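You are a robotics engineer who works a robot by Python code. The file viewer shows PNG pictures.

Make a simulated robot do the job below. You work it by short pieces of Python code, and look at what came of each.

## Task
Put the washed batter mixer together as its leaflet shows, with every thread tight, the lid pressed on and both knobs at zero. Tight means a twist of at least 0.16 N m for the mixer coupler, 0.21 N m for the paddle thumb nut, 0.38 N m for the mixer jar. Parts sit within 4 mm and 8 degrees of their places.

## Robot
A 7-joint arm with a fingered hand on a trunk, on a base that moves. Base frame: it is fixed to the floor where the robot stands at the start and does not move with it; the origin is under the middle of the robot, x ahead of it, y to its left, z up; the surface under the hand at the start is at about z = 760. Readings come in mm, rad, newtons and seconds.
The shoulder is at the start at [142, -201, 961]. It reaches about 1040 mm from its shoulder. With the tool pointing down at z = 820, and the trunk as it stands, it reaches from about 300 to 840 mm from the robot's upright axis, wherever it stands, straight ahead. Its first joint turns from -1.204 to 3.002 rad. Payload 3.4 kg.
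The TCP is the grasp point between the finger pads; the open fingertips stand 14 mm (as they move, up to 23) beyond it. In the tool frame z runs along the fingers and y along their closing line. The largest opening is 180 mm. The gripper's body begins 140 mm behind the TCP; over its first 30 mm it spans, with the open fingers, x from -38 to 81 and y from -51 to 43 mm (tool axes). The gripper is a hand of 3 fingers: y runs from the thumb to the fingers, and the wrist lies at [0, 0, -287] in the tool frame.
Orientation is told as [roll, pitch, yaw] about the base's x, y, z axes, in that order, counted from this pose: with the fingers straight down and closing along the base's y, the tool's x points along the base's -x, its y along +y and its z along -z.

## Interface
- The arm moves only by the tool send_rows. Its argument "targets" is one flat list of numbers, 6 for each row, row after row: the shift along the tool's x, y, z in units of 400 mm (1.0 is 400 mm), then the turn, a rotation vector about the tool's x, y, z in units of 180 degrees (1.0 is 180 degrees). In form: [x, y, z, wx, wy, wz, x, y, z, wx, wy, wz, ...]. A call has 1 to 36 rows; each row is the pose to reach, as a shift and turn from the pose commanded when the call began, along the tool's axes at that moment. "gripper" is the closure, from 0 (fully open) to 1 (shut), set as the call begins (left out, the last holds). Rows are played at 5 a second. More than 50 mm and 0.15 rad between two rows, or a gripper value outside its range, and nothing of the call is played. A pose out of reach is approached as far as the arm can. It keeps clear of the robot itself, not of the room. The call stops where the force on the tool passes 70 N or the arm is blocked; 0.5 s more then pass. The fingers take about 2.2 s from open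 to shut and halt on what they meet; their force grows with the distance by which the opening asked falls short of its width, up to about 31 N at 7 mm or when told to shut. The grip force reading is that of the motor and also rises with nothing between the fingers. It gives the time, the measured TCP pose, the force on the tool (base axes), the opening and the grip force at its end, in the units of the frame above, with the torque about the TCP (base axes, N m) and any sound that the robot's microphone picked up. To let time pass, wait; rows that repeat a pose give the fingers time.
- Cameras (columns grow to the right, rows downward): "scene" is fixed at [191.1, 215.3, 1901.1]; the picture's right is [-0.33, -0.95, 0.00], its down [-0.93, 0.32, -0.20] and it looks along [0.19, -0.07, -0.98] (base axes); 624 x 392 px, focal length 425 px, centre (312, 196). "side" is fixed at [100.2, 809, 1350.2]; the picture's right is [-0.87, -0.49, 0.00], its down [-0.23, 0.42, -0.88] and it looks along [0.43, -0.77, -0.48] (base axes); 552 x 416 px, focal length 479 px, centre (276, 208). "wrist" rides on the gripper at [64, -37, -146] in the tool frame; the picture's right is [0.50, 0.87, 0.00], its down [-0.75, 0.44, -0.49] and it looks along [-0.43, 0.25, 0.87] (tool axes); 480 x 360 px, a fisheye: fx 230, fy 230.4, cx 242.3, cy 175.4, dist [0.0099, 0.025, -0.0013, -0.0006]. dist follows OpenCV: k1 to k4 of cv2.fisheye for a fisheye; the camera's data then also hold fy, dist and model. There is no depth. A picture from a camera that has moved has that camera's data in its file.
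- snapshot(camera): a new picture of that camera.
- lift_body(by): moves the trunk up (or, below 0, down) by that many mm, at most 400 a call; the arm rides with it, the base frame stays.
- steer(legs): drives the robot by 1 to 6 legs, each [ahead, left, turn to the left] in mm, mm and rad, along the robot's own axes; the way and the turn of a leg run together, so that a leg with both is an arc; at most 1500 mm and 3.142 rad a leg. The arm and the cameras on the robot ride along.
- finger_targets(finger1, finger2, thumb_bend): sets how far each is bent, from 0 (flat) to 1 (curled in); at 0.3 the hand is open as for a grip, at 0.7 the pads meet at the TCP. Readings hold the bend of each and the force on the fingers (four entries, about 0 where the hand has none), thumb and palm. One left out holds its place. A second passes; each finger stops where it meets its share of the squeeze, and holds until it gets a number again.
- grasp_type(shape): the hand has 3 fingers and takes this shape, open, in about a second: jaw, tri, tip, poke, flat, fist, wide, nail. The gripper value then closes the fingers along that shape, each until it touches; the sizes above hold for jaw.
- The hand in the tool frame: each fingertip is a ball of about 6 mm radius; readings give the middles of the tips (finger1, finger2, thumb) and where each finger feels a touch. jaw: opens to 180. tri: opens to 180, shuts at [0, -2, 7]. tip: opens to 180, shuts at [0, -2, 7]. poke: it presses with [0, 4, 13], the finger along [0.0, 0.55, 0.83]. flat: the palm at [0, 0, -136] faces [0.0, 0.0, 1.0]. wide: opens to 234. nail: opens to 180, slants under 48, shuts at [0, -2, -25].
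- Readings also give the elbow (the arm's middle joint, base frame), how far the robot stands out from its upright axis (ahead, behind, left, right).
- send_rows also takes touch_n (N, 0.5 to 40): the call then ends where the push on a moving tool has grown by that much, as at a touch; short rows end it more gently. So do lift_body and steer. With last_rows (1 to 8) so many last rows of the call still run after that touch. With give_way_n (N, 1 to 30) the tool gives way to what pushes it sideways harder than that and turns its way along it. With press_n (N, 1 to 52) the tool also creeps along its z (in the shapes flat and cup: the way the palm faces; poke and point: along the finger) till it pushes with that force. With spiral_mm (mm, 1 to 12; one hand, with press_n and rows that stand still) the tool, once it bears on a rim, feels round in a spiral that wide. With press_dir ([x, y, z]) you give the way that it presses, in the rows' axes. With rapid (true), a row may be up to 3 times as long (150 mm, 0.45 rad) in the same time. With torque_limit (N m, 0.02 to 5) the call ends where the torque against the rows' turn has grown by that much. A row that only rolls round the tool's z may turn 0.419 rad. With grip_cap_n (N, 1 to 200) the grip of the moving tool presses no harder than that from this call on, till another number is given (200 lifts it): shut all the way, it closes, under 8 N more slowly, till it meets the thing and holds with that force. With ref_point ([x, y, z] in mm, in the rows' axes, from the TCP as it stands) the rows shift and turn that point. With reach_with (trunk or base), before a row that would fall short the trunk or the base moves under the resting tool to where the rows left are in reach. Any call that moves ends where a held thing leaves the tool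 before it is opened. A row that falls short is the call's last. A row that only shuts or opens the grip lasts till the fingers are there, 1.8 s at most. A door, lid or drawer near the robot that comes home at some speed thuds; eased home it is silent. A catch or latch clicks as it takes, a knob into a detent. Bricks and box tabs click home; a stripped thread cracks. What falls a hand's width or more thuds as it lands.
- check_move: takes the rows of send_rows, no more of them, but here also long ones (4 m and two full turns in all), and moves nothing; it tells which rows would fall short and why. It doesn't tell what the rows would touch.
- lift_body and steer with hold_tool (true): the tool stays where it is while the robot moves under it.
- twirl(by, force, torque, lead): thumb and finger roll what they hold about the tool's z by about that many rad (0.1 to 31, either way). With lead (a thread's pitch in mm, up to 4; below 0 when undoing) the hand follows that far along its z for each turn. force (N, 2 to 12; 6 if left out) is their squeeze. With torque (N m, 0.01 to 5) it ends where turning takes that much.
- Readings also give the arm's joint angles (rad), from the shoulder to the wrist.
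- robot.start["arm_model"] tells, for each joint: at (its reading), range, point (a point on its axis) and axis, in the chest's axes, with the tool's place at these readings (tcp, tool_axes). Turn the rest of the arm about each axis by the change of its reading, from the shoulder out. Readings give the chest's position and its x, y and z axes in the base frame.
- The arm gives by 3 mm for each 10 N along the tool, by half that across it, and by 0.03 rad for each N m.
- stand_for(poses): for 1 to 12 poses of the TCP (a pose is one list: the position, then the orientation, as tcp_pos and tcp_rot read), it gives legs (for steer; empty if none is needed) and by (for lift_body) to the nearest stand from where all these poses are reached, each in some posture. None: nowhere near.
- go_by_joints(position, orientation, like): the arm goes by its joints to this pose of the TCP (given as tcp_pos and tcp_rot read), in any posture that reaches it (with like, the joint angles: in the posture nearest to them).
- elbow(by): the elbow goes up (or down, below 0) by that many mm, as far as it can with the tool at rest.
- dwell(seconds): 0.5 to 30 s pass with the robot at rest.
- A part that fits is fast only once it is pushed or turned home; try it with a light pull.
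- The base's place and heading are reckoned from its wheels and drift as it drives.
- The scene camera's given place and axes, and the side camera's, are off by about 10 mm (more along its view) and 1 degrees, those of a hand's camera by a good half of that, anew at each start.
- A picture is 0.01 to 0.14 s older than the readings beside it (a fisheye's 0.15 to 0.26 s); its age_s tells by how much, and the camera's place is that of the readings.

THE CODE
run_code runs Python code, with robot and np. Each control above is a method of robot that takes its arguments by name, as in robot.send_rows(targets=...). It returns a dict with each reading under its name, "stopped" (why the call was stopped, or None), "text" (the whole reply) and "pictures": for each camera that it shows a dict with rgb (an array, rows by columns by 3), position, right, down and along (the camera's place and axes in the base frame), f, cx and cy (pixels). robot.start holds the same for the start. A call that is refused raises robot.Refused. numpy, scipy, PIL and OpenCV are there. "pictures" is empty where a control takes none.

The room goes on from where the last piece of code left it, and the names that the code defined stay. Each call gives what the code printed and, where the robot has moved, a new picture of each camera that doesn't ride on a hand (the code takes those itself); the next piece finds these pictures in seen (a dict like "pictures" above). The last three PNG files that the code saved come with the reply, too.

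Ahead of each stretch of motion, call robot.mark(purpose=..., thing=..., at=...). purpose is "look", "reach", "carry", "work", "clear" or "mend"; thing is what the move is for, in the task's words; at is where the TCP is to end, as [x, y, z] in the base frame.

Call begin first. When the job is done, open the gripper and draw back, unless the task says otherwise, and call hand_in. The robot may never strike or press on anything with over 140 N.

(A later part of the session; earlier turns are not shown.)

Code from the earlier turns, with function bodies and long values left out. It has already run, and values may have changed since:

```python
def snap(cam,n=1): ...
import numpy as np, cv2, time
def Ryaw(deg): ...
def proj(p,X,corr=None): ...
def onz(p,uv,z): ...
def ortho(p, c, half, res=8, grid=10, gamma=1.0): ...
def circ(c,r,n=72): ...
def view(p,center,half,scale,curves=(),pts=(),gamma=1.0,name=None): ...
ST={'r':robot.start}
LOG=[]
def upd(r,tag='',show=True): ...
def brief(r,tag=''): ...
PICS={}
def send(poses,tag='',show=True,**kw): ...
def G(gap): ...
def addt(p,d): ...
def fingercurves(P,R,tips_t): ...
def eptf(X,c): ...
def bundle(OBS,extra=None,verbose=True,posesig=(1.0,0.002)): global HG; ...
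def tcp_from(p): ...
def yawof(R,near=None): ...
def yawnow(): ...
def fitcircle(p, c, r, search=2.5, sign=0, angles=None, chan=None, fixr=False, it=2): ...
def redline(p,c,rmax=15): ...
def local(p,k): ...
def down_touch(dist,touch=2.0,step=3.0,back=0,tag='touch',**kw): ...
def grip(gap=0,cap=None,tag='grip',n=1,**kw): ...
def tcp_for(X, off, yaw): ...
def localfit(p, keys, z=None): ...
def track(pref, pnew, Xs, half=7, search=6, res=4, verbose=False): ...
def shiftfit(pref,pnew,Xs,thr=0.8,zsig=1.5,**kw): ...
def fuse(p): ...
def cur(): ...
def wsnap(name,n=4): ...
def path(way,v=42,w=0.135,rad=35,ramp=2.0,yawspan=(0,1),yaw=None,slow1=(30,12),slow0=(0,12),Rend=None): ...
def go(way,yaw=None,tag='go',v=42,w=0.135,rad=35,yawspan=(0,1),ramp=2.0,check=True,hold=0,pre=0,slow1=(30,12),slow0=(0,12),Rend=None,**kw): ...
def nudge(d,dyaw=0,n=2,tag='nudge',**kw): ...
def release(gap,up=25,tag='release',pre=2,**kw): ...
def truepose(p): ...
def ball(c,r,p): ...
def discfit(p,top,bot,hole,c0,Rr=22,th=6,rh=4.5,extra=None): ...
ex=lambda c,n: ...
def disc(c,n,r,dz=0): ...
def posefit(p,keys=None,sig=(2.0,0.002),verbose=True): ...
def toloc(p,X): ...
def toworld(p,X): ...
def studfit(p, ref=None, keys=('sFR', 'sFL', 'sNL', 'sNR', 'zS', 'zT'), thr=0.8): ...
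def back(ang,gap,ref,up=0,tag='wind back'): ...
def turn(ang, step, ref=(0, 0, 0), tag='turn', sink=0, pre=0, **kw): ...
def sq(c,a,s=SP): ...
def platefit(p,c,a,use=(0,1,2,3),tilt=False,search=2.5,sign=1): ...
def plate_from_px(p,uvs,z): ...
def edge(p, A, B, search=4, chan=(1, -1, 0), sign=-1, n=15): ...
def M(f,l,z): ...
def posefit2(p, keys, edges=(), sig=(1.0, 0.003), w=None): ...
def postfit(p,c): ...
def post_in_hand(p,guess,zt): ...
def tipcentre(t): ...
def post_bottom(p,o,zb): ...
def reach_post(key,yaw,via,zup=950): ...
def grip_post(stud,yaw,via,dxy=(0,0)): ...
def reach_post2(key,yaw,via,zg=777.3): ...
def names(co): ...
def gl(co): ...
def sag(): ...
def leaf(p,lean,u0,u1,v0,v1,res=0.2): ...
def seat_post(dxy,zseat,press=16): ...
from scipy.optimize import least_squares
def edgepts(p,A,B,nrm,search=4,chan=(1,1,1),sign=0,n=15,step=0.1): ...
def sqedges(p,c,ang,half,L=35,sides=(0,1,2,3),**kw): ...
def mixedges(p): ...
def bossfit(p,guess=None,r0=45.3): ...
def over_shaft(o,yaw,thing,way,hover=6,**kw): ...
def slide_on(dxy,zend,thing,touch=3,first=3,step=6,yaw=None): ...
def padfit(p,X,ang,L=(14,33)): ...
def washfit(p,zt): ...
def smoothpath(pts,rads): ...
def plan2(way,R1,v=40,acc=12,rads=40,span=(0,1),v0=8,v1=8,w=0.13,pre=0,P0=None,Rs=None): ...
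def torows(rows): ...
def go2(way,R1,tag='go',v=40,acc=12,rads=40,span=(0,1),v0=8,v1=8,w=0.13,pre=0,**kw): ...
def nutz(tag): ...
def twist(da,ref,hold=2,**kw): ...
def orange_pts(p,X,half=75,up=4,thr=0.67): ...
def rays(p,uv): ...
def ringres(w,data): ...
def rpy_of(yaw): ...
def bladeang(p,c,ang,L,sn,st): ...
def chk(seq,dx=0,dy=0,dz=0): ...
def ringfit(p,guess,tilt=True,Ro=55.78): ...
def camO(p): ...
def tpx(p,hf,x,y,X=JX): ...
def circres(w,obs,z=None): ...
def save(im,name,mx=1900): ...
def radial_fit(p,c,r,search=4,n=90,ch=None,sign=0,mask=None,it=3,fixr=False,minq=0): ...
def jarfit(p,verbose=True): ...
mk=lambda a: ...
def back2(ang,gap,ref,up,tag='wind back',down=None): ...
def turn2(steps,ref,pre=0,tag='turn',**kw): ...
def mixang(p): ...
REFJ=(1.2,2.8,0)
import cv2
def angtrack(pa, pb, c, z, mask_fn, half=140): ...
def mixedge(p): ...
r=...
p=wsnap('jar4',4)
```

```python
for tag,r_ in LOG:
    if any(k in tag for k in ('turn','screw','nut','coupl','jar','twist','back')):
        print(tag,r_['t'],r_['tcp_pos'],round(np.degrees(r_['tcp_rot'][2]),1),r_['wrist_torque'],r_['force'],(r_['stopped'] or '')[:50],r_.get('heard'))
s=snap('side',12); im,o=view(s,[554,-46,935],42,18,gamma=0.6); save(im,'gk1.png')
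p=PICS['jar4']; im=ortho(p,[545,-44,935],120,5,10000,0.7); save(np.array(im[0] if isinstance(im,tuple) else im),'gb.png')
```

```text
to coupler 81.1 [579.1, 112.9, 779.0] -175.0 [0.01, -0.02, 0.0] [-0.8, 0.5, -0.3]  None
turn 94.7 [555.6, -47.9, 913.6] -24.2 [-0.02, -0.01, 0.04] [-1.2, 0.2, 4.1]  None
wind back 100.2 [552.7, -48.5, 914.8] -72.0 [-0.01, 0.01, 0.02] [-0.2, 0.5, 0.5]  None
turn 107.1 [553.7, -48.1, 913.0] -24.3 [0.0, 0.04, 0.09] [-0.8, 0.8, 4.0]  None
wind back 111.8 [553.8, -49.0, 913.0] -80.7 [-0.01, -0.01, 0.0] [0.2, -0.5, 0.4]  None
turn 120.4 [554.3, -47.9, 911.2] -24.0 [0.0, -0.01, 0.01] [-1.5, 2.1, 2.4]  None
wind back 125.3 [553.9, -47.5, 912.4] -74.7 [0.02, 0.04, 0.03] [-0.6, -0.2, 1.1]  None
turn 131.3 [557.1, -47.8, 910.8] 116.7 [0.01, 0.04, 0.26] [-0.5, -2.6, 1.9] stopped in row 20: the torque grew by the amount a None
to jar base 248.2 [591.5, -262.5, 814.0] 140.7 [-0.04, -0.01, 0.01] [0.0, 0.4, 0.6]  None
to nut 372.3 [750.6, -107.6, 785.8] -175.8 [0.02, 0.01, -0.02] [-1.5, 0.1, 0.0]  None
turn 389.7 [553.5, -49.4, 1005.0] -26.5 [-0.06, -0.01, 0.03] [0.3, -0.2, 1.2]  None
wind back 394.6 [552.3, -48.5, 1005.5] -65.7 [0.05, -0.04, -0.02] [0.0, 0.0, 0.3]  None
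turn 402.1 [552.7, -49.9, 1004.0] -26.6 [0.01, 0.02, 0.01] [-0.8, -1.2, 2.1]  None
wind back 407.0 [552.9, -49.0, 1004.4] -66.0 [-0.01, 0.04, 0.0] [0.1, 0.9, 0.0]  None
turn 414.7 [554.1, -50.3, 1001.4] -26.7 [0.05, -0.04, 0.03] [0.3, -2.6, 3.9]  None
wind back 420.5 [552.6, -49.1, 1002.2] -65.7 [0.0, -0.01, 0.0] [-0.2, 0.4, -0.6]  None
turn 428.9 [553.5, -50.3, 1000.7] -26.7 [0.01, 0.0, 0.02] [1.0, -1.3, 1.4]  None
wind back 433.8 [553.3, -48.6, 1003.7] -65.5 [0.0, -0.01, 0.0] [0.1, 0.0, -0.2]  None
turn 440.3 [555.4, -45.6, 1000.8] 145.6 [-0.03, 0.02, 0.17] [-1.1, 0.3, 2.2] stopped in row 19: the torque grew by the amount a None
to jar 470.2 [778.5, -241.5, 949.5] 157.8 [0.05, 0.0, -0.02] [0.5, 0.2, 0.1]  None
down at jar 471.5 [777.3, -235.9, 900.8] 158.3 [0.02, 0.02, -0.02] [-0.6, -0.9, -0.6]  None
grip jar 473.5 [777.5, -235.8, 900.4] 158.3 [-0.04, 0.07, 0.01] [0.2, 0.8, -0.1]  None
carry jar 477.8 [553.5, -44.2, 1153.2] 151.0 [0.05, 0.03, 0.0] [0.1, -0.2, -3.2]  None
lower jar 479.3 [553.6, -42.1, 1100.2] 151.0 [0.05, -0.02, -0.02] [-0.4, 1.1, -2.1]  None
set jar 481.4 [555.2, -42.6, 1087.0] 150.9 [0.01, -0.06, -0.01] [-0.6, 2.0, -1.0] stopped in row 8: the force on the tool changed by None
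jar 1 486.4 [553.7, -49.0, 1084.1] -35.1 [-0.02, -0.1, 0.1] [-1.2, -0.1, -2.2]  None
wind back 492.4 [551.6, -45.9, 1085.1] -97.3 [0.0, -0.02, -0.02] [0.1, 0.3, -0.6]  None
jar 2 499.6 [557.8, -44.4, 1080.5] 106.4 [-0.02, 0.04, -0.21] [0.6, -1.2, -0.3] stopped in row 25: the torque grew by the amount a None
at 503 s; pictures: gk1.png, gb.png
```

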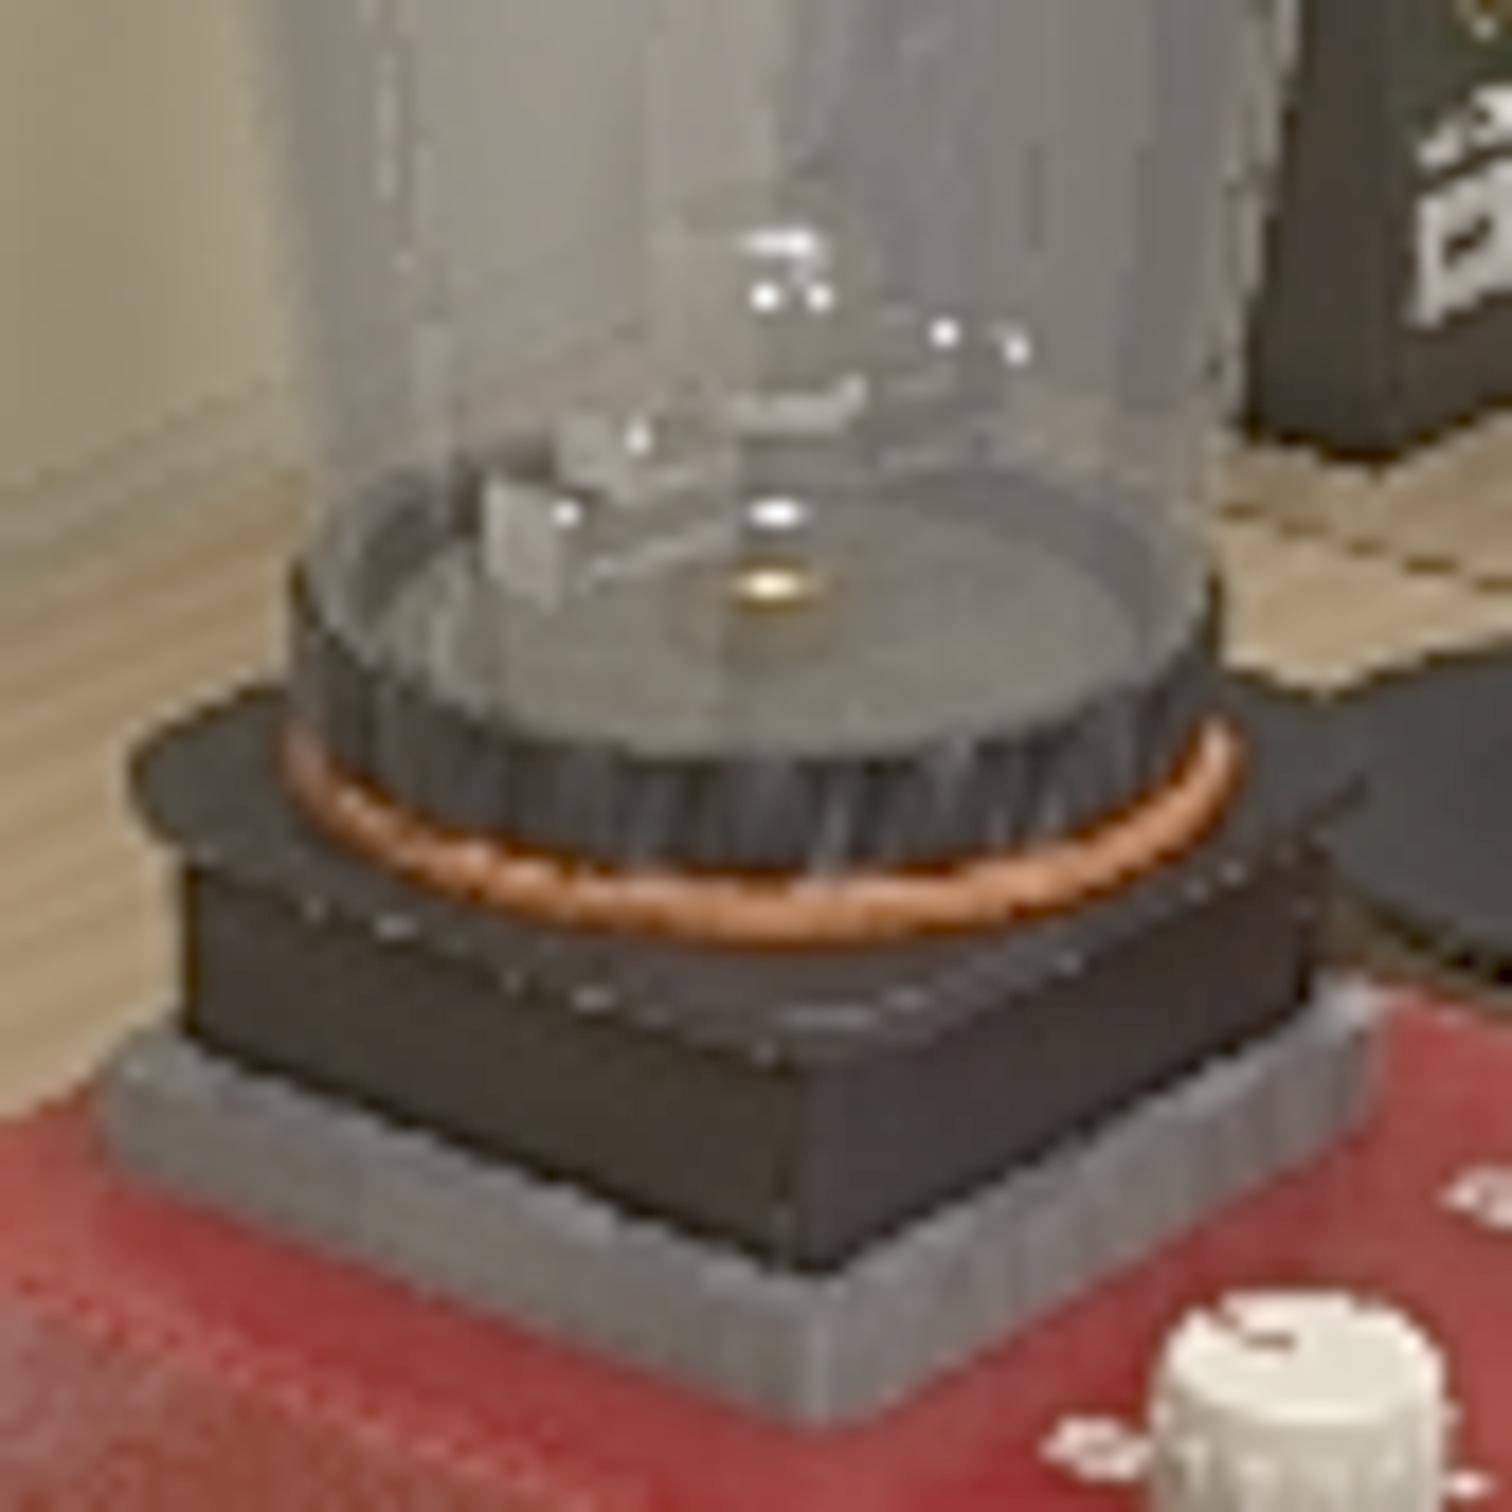

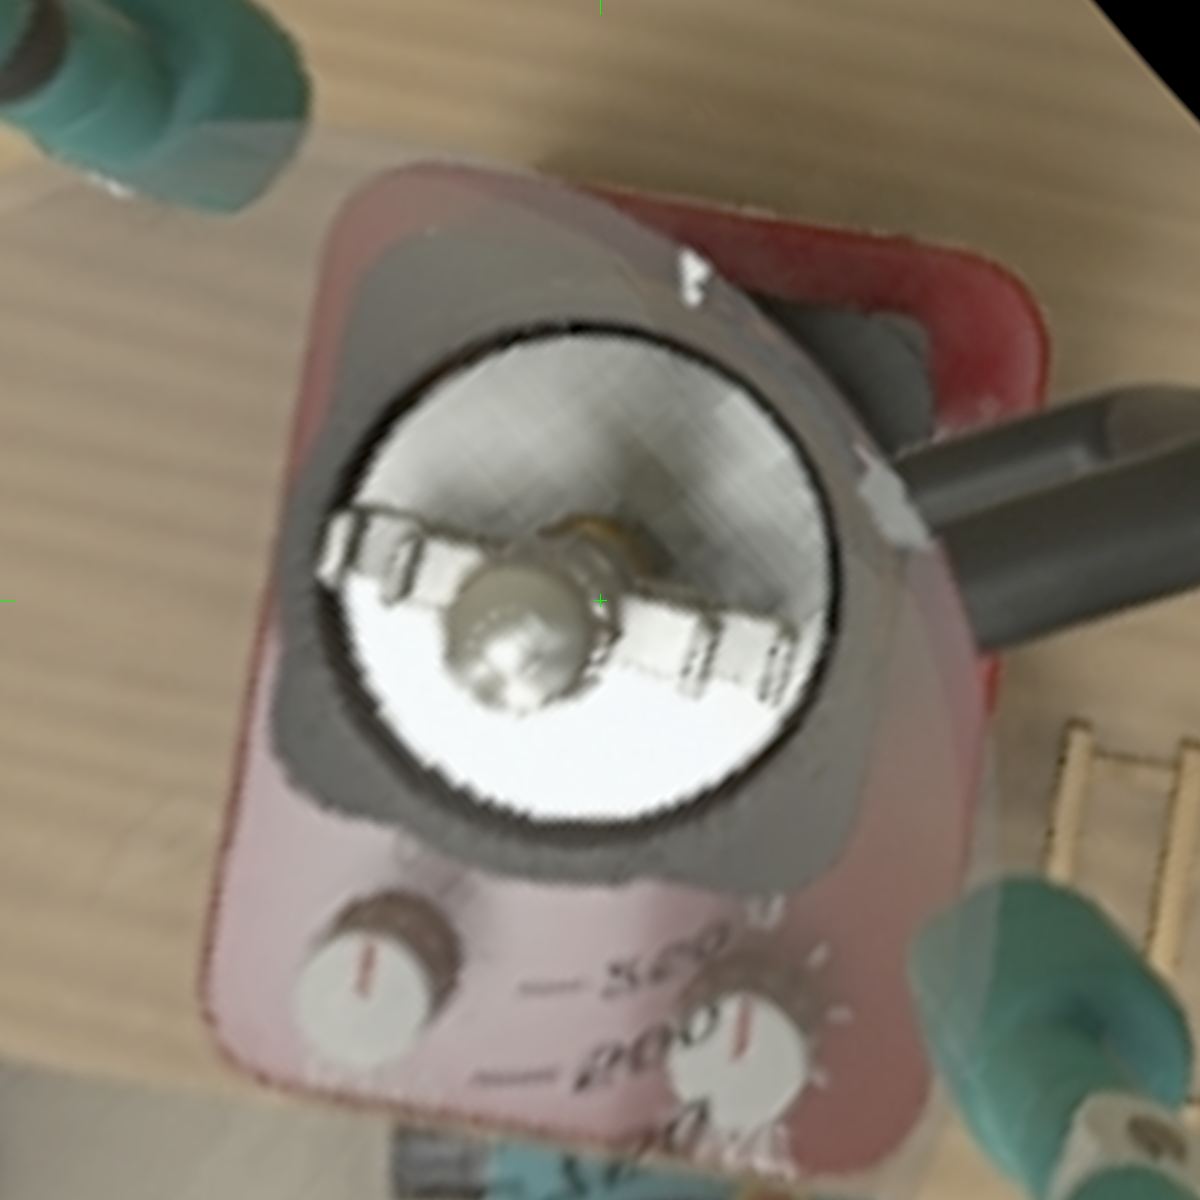

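```python
r=twist(0.03,REFJ,hold=3); print(r['tcp_pos'])
p=wsnap('jar5',4); print(mixedge(p))
im=ortho(p,[545,-44,935],120,5,10000,0.7); save(np.array(im[0] if isinstance(im,tuple) else im),'gb.png')
```

```text
twist 0.03 T [0.0, 0.24, 0.54] F [2.22, -2.43, 9.14] rot [0.0, 0.001, 1.74] q7 0.696 heard None ff 22.1 None
[557.3, -45.7, 1079.1]
jar5 tcp [ 557.09  -45.14 1079.08] rpy [ 0.   -0.01 99.72]
[(np.float64(1.0), np.float64(-9.55), 30, 37), (np.float64(0.8), np.float64(-10.55), 20, 31)]
at 504 s; pictures: scene, side, gb.png
```

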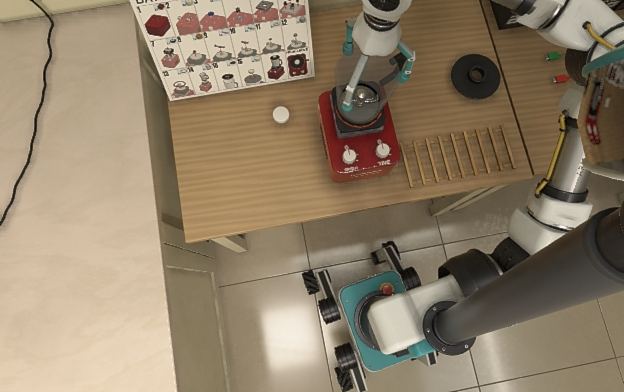

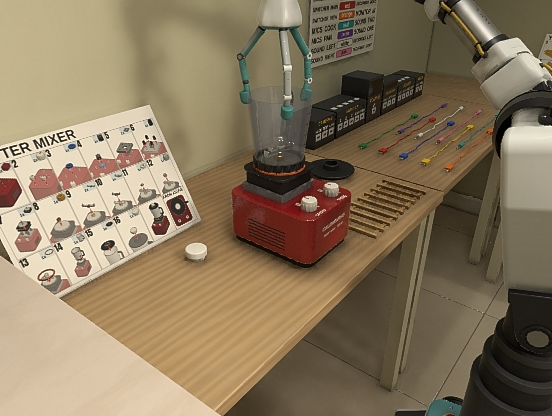

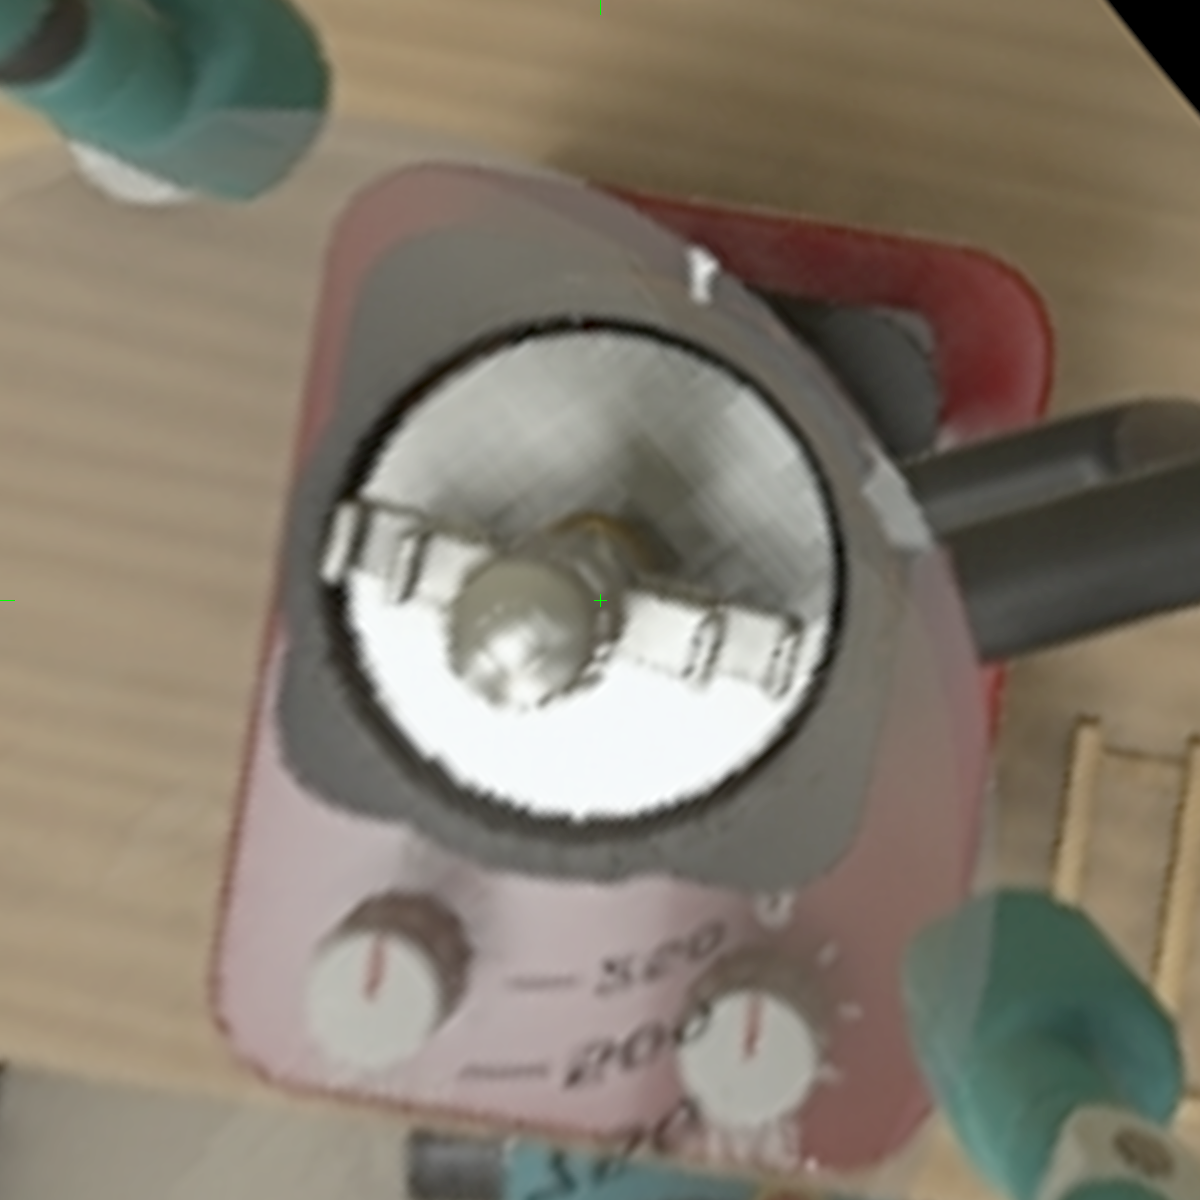

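```python
rows=[0,0,-1.5/400,0,0,0.01/np.pi, 0,0,-2.8/400,0,0,0.025/np.pi]+[0,0,-2.8/400,0,0,0.04/np.pi]*4
r=robot.send_rows(targets=[float(x) for x in rows],ref_point=list(REFJ)); upd(r,'jar twist no press')
p=wsnap('jar6',4); print(mixedge(p))
im=ortho(p,[545,-44,935],120,5,10000,0.7); save(np.array(im[0] if isinstance(im,tuple) else im),'gb.png')
```

```text
[jar twist no press] t=505.1 P=[ 557.7  -45.5 1080. ] rpy=[ 0.11 -0.11 97.52] F=[ 2.1 -2.3  3.5] T=[-0.14, 0.13, 0.59] gap=120.4 ff=22.4 stop=None
     tips [[60.6, 36.3, 6.4], [-59.4, 36.2, 6.9], [-0.2, -64.5, 7.0]] ffs [21.2, 22.6, 0.0, 0.0, 21.6, 0.0] q [ 2.5   0.46 -1.93  1.41 -0.94  1.68  0.73]
     >> mean force: [2.41, -2.58, 3.37] | touch: [[57.8, 35.0, 6.4], [-58.0, 34.0, 6.3], [-0.2, -62.6, 1.5]] | joints allow a turn about the tool's z of: [2.443, -3.84]
jar6 tcp [ 557.49  -45.29 1079.57] rpy [ 0.03 -0.13 97.53]
[(np.float64(1.2), np.float64(-9.02), 28, 37), (np.float64(0.9), np.float64(-10.92), 19, 31)]
at 505 s; pictures: scene, side, gb.png
```

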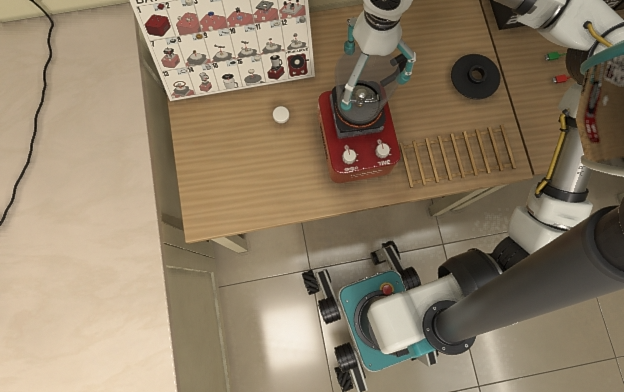

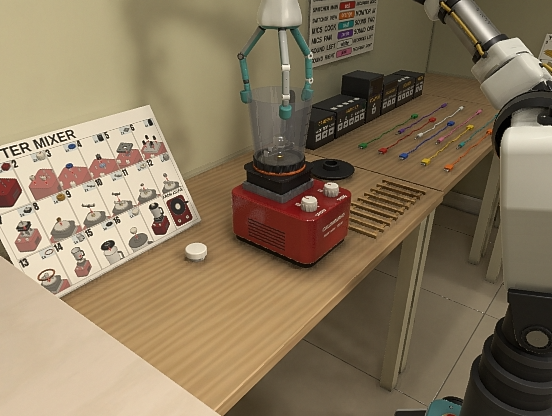

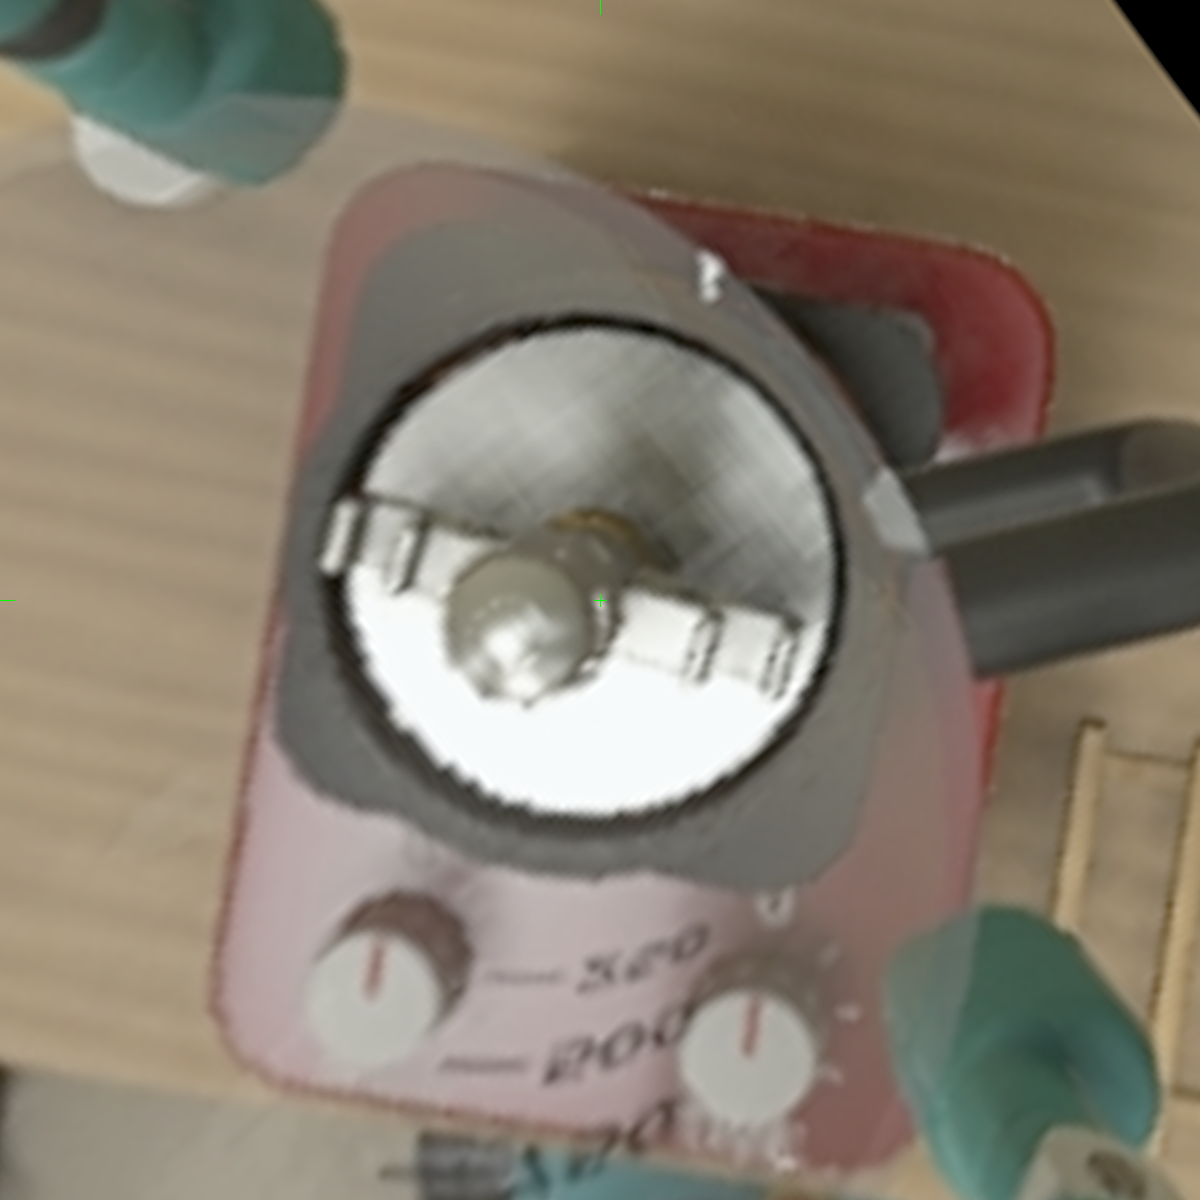

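```python
ims=[]
LC=np.array([586.3,-437.3,793.])
names=[n for n in ('r_jar','g_jar','after_steer','j1','j2','jar1b') if n in PICS]
for n in names:
    p=PICS[n]; uv=np.array(proj(p,np.array([LC-[0,0,15]])))[0]; d=np.linalg.norm(camO(p)-LC) if np.ndim(camO(p))==1 else 0
    print(n,p['tcp'],uv,d)
    half=int(np.clip(230*85/max(d,100),25,90))
    im,o=view(p,LC-[0,0,15],half,1,gamma=0.5) if False else view(p,LC-[0,0,15],half,max(1,int(310/half)),gamma=0.5)
    ims.append(cv2.resize(np.array(im),(620,620),interpolation=cv2.INTER_CUBIC))
while len(ims)<6: ims.append(np.zeros_like(ims[0]))
save(np.vstack([np.hstack(ims[:3]),np.hstack(ims[3:6])]),'gb.png')
s=snap('side',16); im,o=view(s,LC-[0,0,15],32,22,gamma=0.5); save(im,'gk1.png')
```

```text
r_jar [ 777.91 -241.21  949.65] [326.11 224.89] 452.0379974098341
g_jar [ 777.27 -236.13  900.13] [335.34 244.93] 422.0981154341777
after_steer [ 561.87 -246.28 1038.78] [334.2  46.9] 424.13953340730586
jar1b [ 551.19  -46.3  1084.8 ] [197.75 236.52] 639.9842997910288
at 505 s; pictures: gb.png, gk1.png
```

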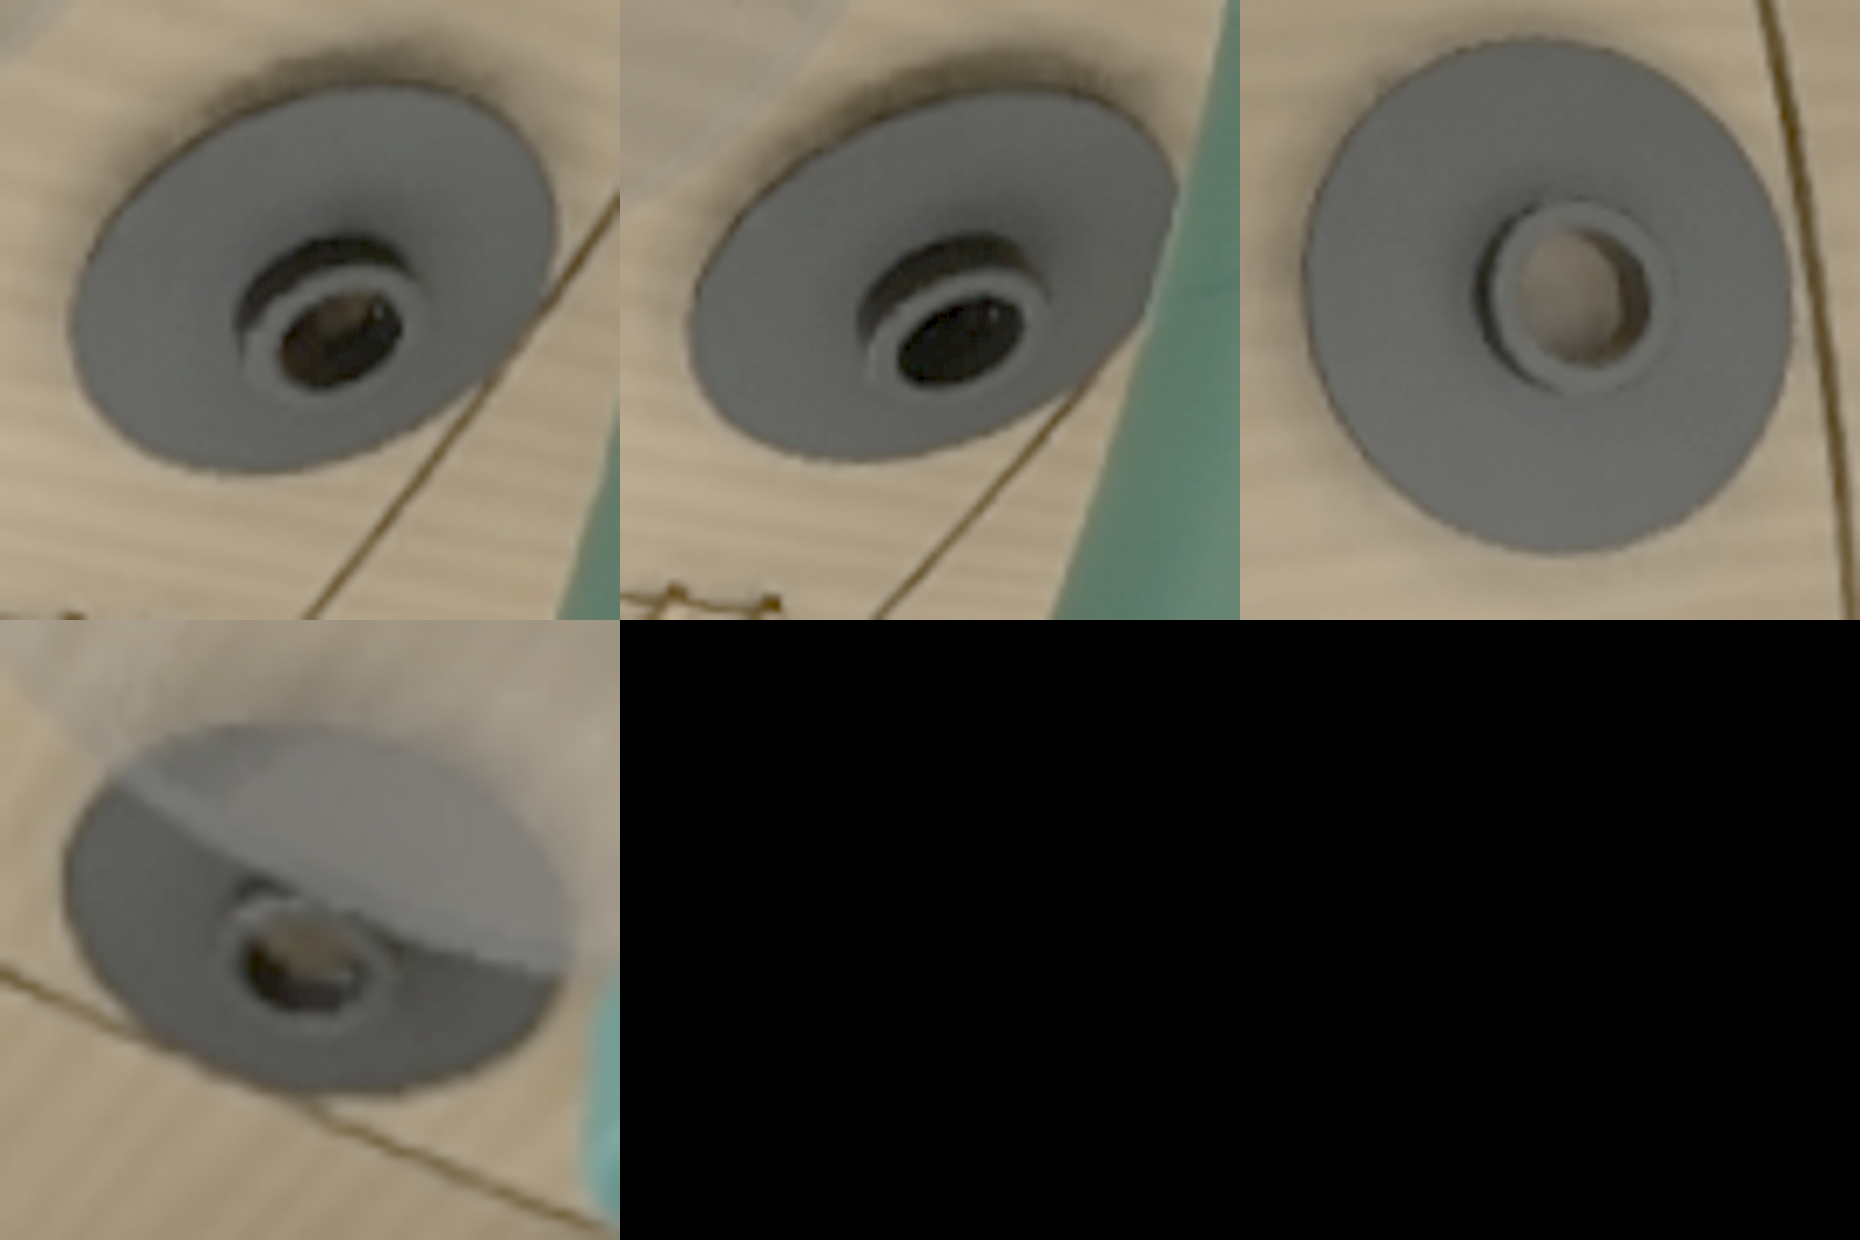

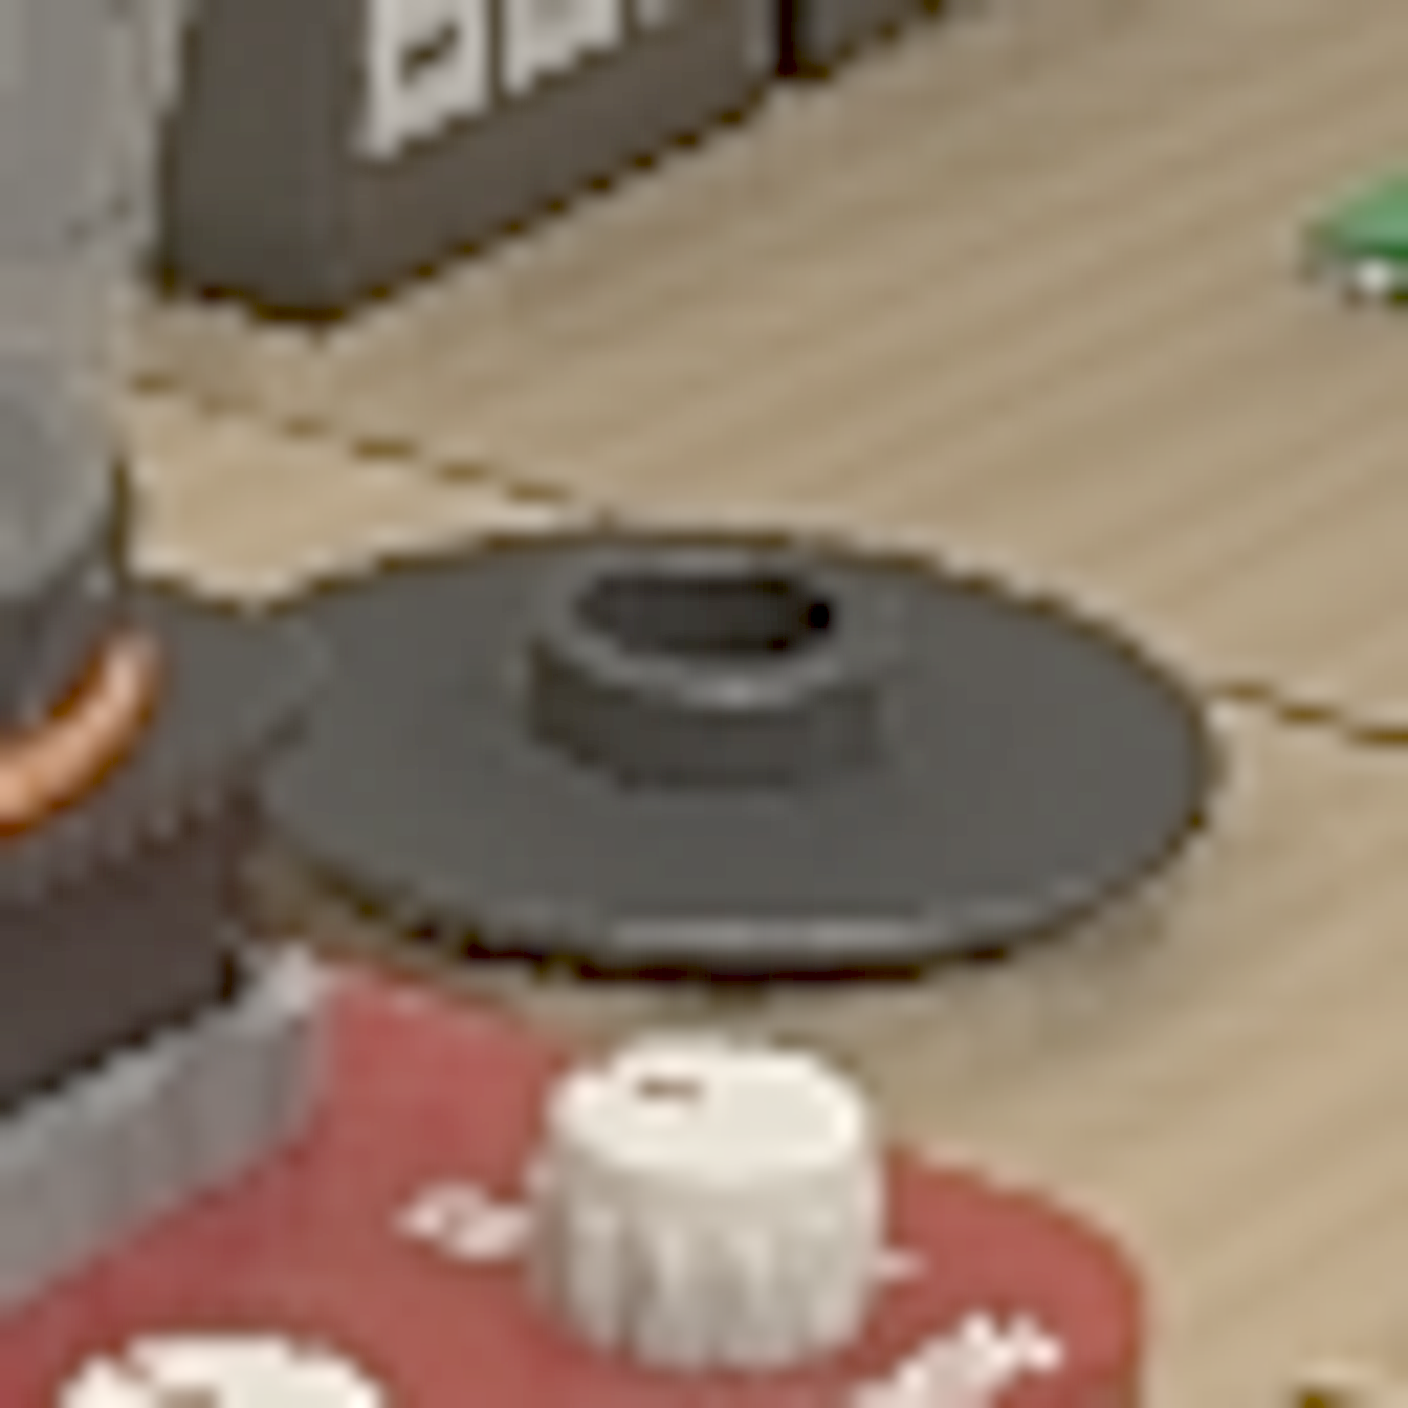

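```python
sc=snap('scene',12)
for n,p in (('r_jar',PICS['r_jar']),('g_jar',PICS['g_jar']),('after',PICS['after_steer']),('scene',sc)):
    for z in (770,778):
        c,rr,q=radial_fit(p,[586,-437,z],69,search=7,sign=1); print(n,'disc',c.round(1),round(rr,1),q)
for n,p in (('r_jar',PICS['r_jar']),('g_jar',PICS['g_jar']),('scene',sc)):
    for z in (788,796):
        c0=onz(p,np.array(proj(p,np.array([[586.3,-437.3,793.]])))[0],z)
        c,rr,q=radial_fit(p,c0,18,search=4,sign=1,n=40); print(n,'hole',c.round(1),round(rr,1),q)
```

```text
r_jar disc [ 585.5 -442.4  770. ] 72.7 (90, 0.55)
r_jar disc [ 592.2 -437.4  778. ] 70.9 (90, 0.51)
g_jar disc [ 585.5 -442.3  770. ] 72.9 (90, 0.83)
g_jar disc [ 593.2 -436.2  778. ] 70.8 (90, 0.84)
after disc [ 588.6 -443.3  770. ] 71.4 (90, 0.18)
after disc [ 589.4 -440.2  778. ] 70.1 (90, 0.19)
scene disc [ 591.3 -444.5  770. ] 71.7 (90, 0.36)
scene disc [ 588.5 -439.8  778. ] 71.1 (90, 0.39)
r_jar hole [ 585.1 -442.4  788. ] 18.2 (40, 0.35)
r_jar hole [ 592.1 -437.1  796. ] 17.7 (40, 0.35)
g_jar hole [ 585.  -442.2  788. ] 18.2 (40, 0.19)
g_jar hole [ 593.3 -435.6  796. ] 17.7 (40, 0.2)
scene hole [ 589.1 -442.5  788. ] 20.1 (39, 0.33)
scene hole [ 586.2 -437.7  796. ] 19.9 (40, 0.33)
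at 505 s; pictures: none, as the robot has not moved
```

```python
robot.mark(purpose="clear", thing="mixer jar", at=[560,-75,1122])
P,R=cur(); Rn=Ryaw(98)
rows=[(P,R),(P+[0,0,1],R),(P+[0,0,6],R),(P+[0,0,18],R),(P+[0,0,32],R),(P+[0.5,-6,41],R)]
r=send(rows,'leave jar',gripper=G(152),grip_cap_n=200)
robot.mark(purpose="reach", thing="black lid", at=[589,-440,793])
r=go2([(572,-240,1125),(589,-440,900),(589,-440,832)],Rn,'to lid',v=44,rads=70,gripper=G(76),v0=12)
ST['yaw']=98
p=wsnap('r_lid',4)
for z in (775,778): print('disc',radial_fit(p,[589,-440,z],70.5,search=4,sign=1))
print('hole',radial_fit(p,[589,-440,792],18,search=3,n=40))
im,o=view(p,[589,-440,780],110,6,curves=[circ([589,-440,792],18),circ([589,-440,792],25),circ([589,-440,776],70.5)],gamma=0.55)
save(im,'gb.png')
```

```text
[leave jar] t=508.4 P=[ 558.   -50.1 1119.6] rpy=[-0.06  0.   96.37] F=[-0.1  0.1 -1. ] T=[0.0, 0.0, 0.03] gap=149.5 ff=0.1 stop=None
     tips [[71.5, 41.0, 7.5], [-71.4, 41.4, 6.7], [0.1, -82.6, 7.6]] ffs [0.0, 0.0, 0.0, 0.1, 0.0, 0.0] q [ 2.54  0.45 -1.91  1.33 -0.92  1.76  0.72]
     >> joints allow a turn about the tool's z of: [2.618, -3.84]
[to lid] t=512.0 P=[ 588.  -442.1  831.9] rpy=[ 0.17  0.06 97.86] F=[-1.2  0.2  1.2] T=[0.01, 0.01, -0.02] gap=76.1 ff=0.1 stop=None
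     tips [[38.8, 22.3, 7.2], [-37.5, 22.3, 7.0], [0.0, -44.4, 7.5]] ffs [0.0, 0.0, 0.0, 0.0, 0.0, 0.0] q [ 2.27  1.17 -2.14  1.42 -1.38  1.49  0.05]
     >> joints allow a turn about the tool's z of: [2.967, -2.967]
r_lid tcp [ 587.89 -442.    831.82] rpy [ 0.11  0.12 97.8 ]
disc (array([ 589.1 , -443.88,  775.  ]), np.float64(69.24940063657814), (90, 0.13))
disc (array([ 589.72, -444.75,  778.  ]), np.float64(68.24354479857179), (90, 0.13))
hole (array([ 589.31, -444.18,  792.  ]), np.float64(18.27276237791003), (40, 0.18))
at 512 s; pictures: scene, side, gb.png
```

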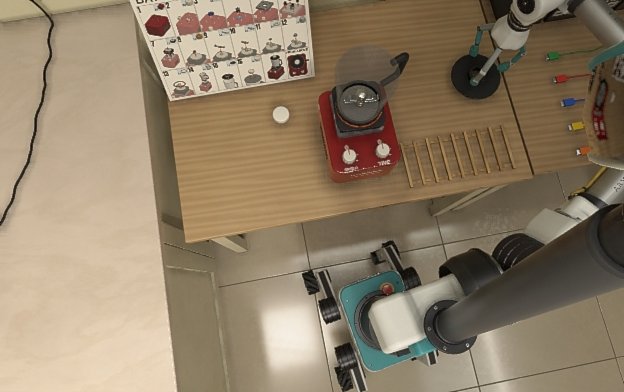

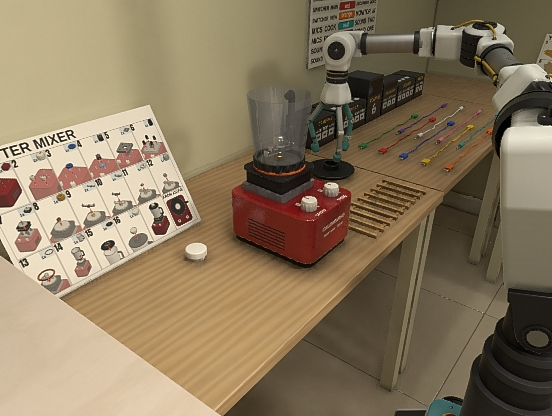

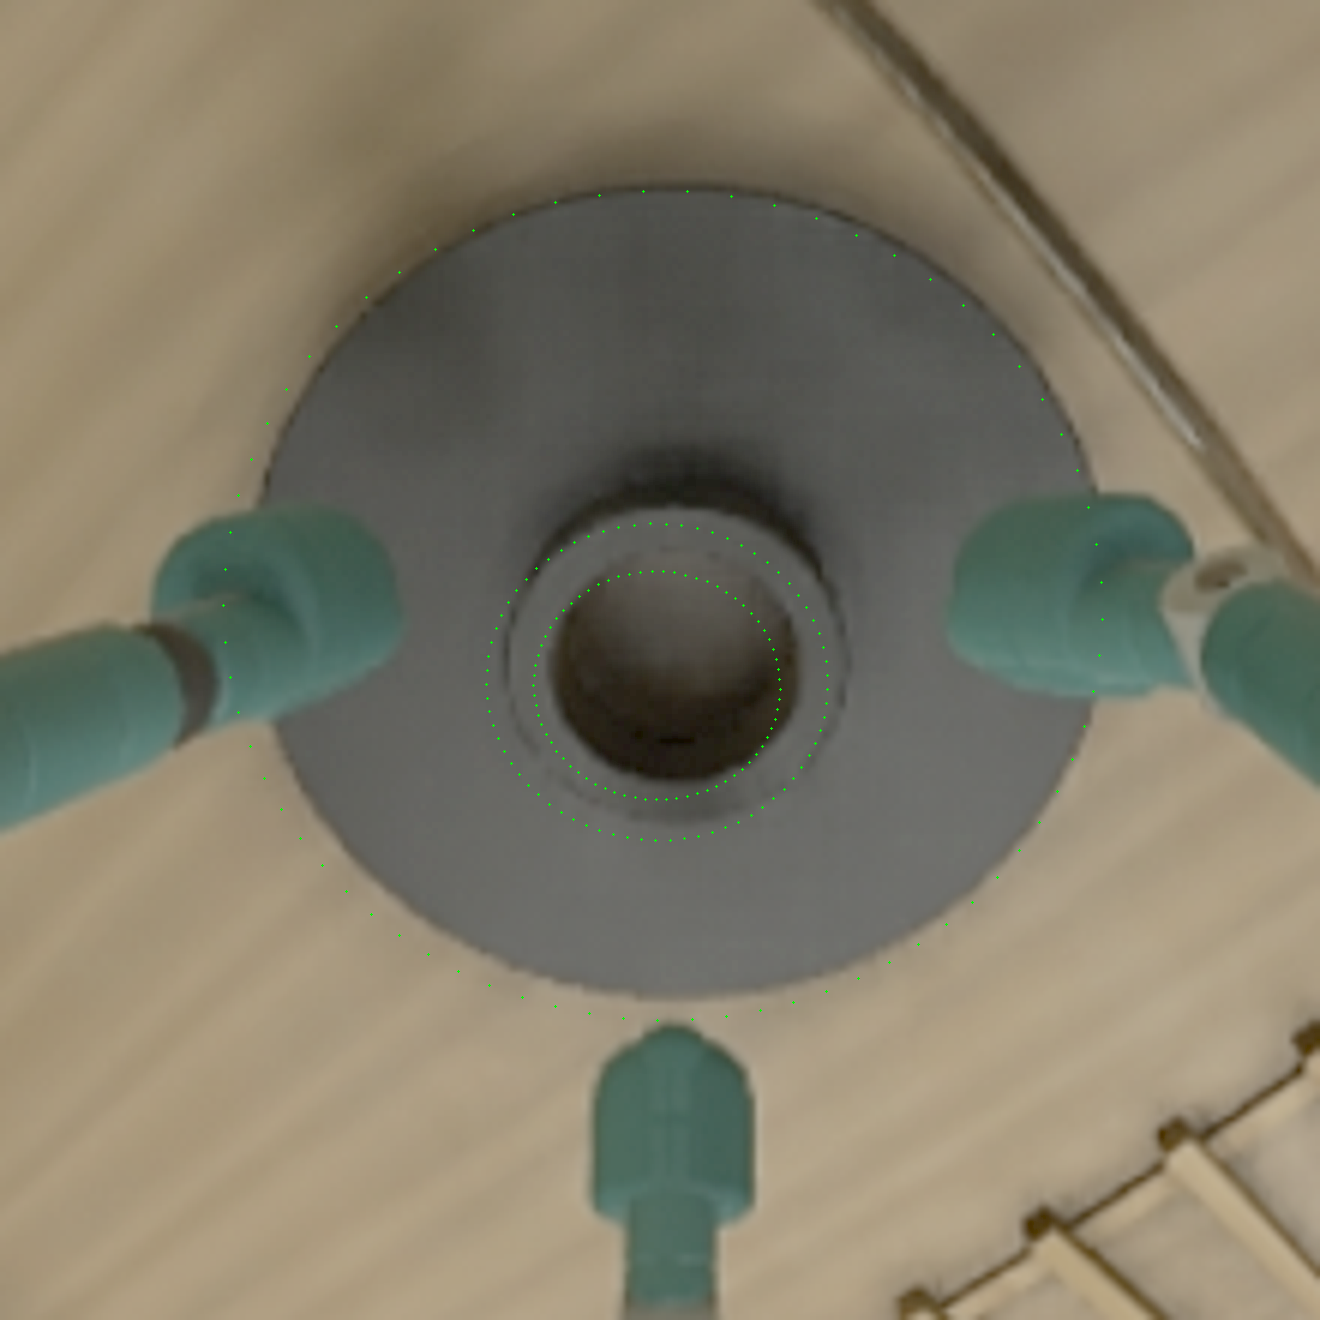

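```python
P,R=cur(); T=np.array([590.2,-443.0,0])
r=go2([(590.2,-443.0,815),(590.2,-443.0,797)],Ryaw(98),'down at lid',v=16,acc=6,rads=8,v0=6,v1=4,gripper=G(62))
r=down_touch(14,2.0,2.5,1.0,'touch lid')
P,R=cur(); print(P)
r=grip(0,14,'grip lid',2)
p=wsnap('g_lid',4)
im,o=view(p,[589,-443,780],130,5,gamma=0.55)
save(im,'gb.png')
```

```text
[down at lid] t=513.2 P=[ 591.1 -443.1  799.1] rpy=[ 0.11  0.17 97.75] F=[ 0.  -0.8  0.3] T=[-0.02, 0.01, 0.01] gap=63.2 ff=0.1 stop=None
     tips [[31.6, 18.6, 6.8], [-32.0, 19.1, 6.8], [-0.7, -37.9, 7.0]] ffs [0.1, 0.1, 0.0, 0.0, 0.0, 0.1] q [ 2.2   1.17 -2.15  1.41 -1.39  1.42  0.04]
     >> joints allow a turn about the tool's z of: [2.967, -2.967]
[touch lid] t=515.8 P=[ 591.1 -442.3  790.4] rpy=[ 0.11  0.17 97.75] F=[ 0.5  0.1 -0.8] T=[0.01, 0.03, -0.03] gap=62.3 ff=0.1 stop=None
     tips [[31.6, 18.6, 6.8], [-31.4, 19.1, 8.4], [-0.5, -37.7, 6.9]] ffs [0.1, 0.1, 0.0, 0.0, 0.1, 0.0] q [ 2.18  1.17 -2.14  1.41 -1.39  1.41  0.04]
     >> joints allow a turn about the tool's z of: [2.967, -2.967] | a touch in row 6; it went on from row 7
[ 591.05 -442.25  790.31]
[grip lid] t=517.2 P=[ 591.5 -442.   790.8] rpy=[ 0.11  0.17 97.75] F=[-0.2 -0.4  0.6] T=[-0.01, 0.02, 0.0] gap=44.9 ff=14.0 stop=None
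     tips [[25.5, 14.7, 7.3], [-26.3, 14.8, 6.7], [0.2, -26.0, 6.3]] ffs [13.3, 13.4, 0.1, 0.0, 13.4, 0.1] q [ 2.18  1.17 -2.14  1.41 -1.39  1.41  0.05]
     >> mean force: [0.1, 0.16, 0.1] | touch: [[22.6, 12.9, 6.5], [-23.3, 12.1, 7.6], [-0.6, -23.4, 6.0]] | joints allow a turn about the tool's z of: [2.967, -2.967]
g_lid tcp [ 591.44 -441.96  790.68] rpy [ 0.24  0.06 98.06]
at 517 s; pictures: scene, side, gb.png
```

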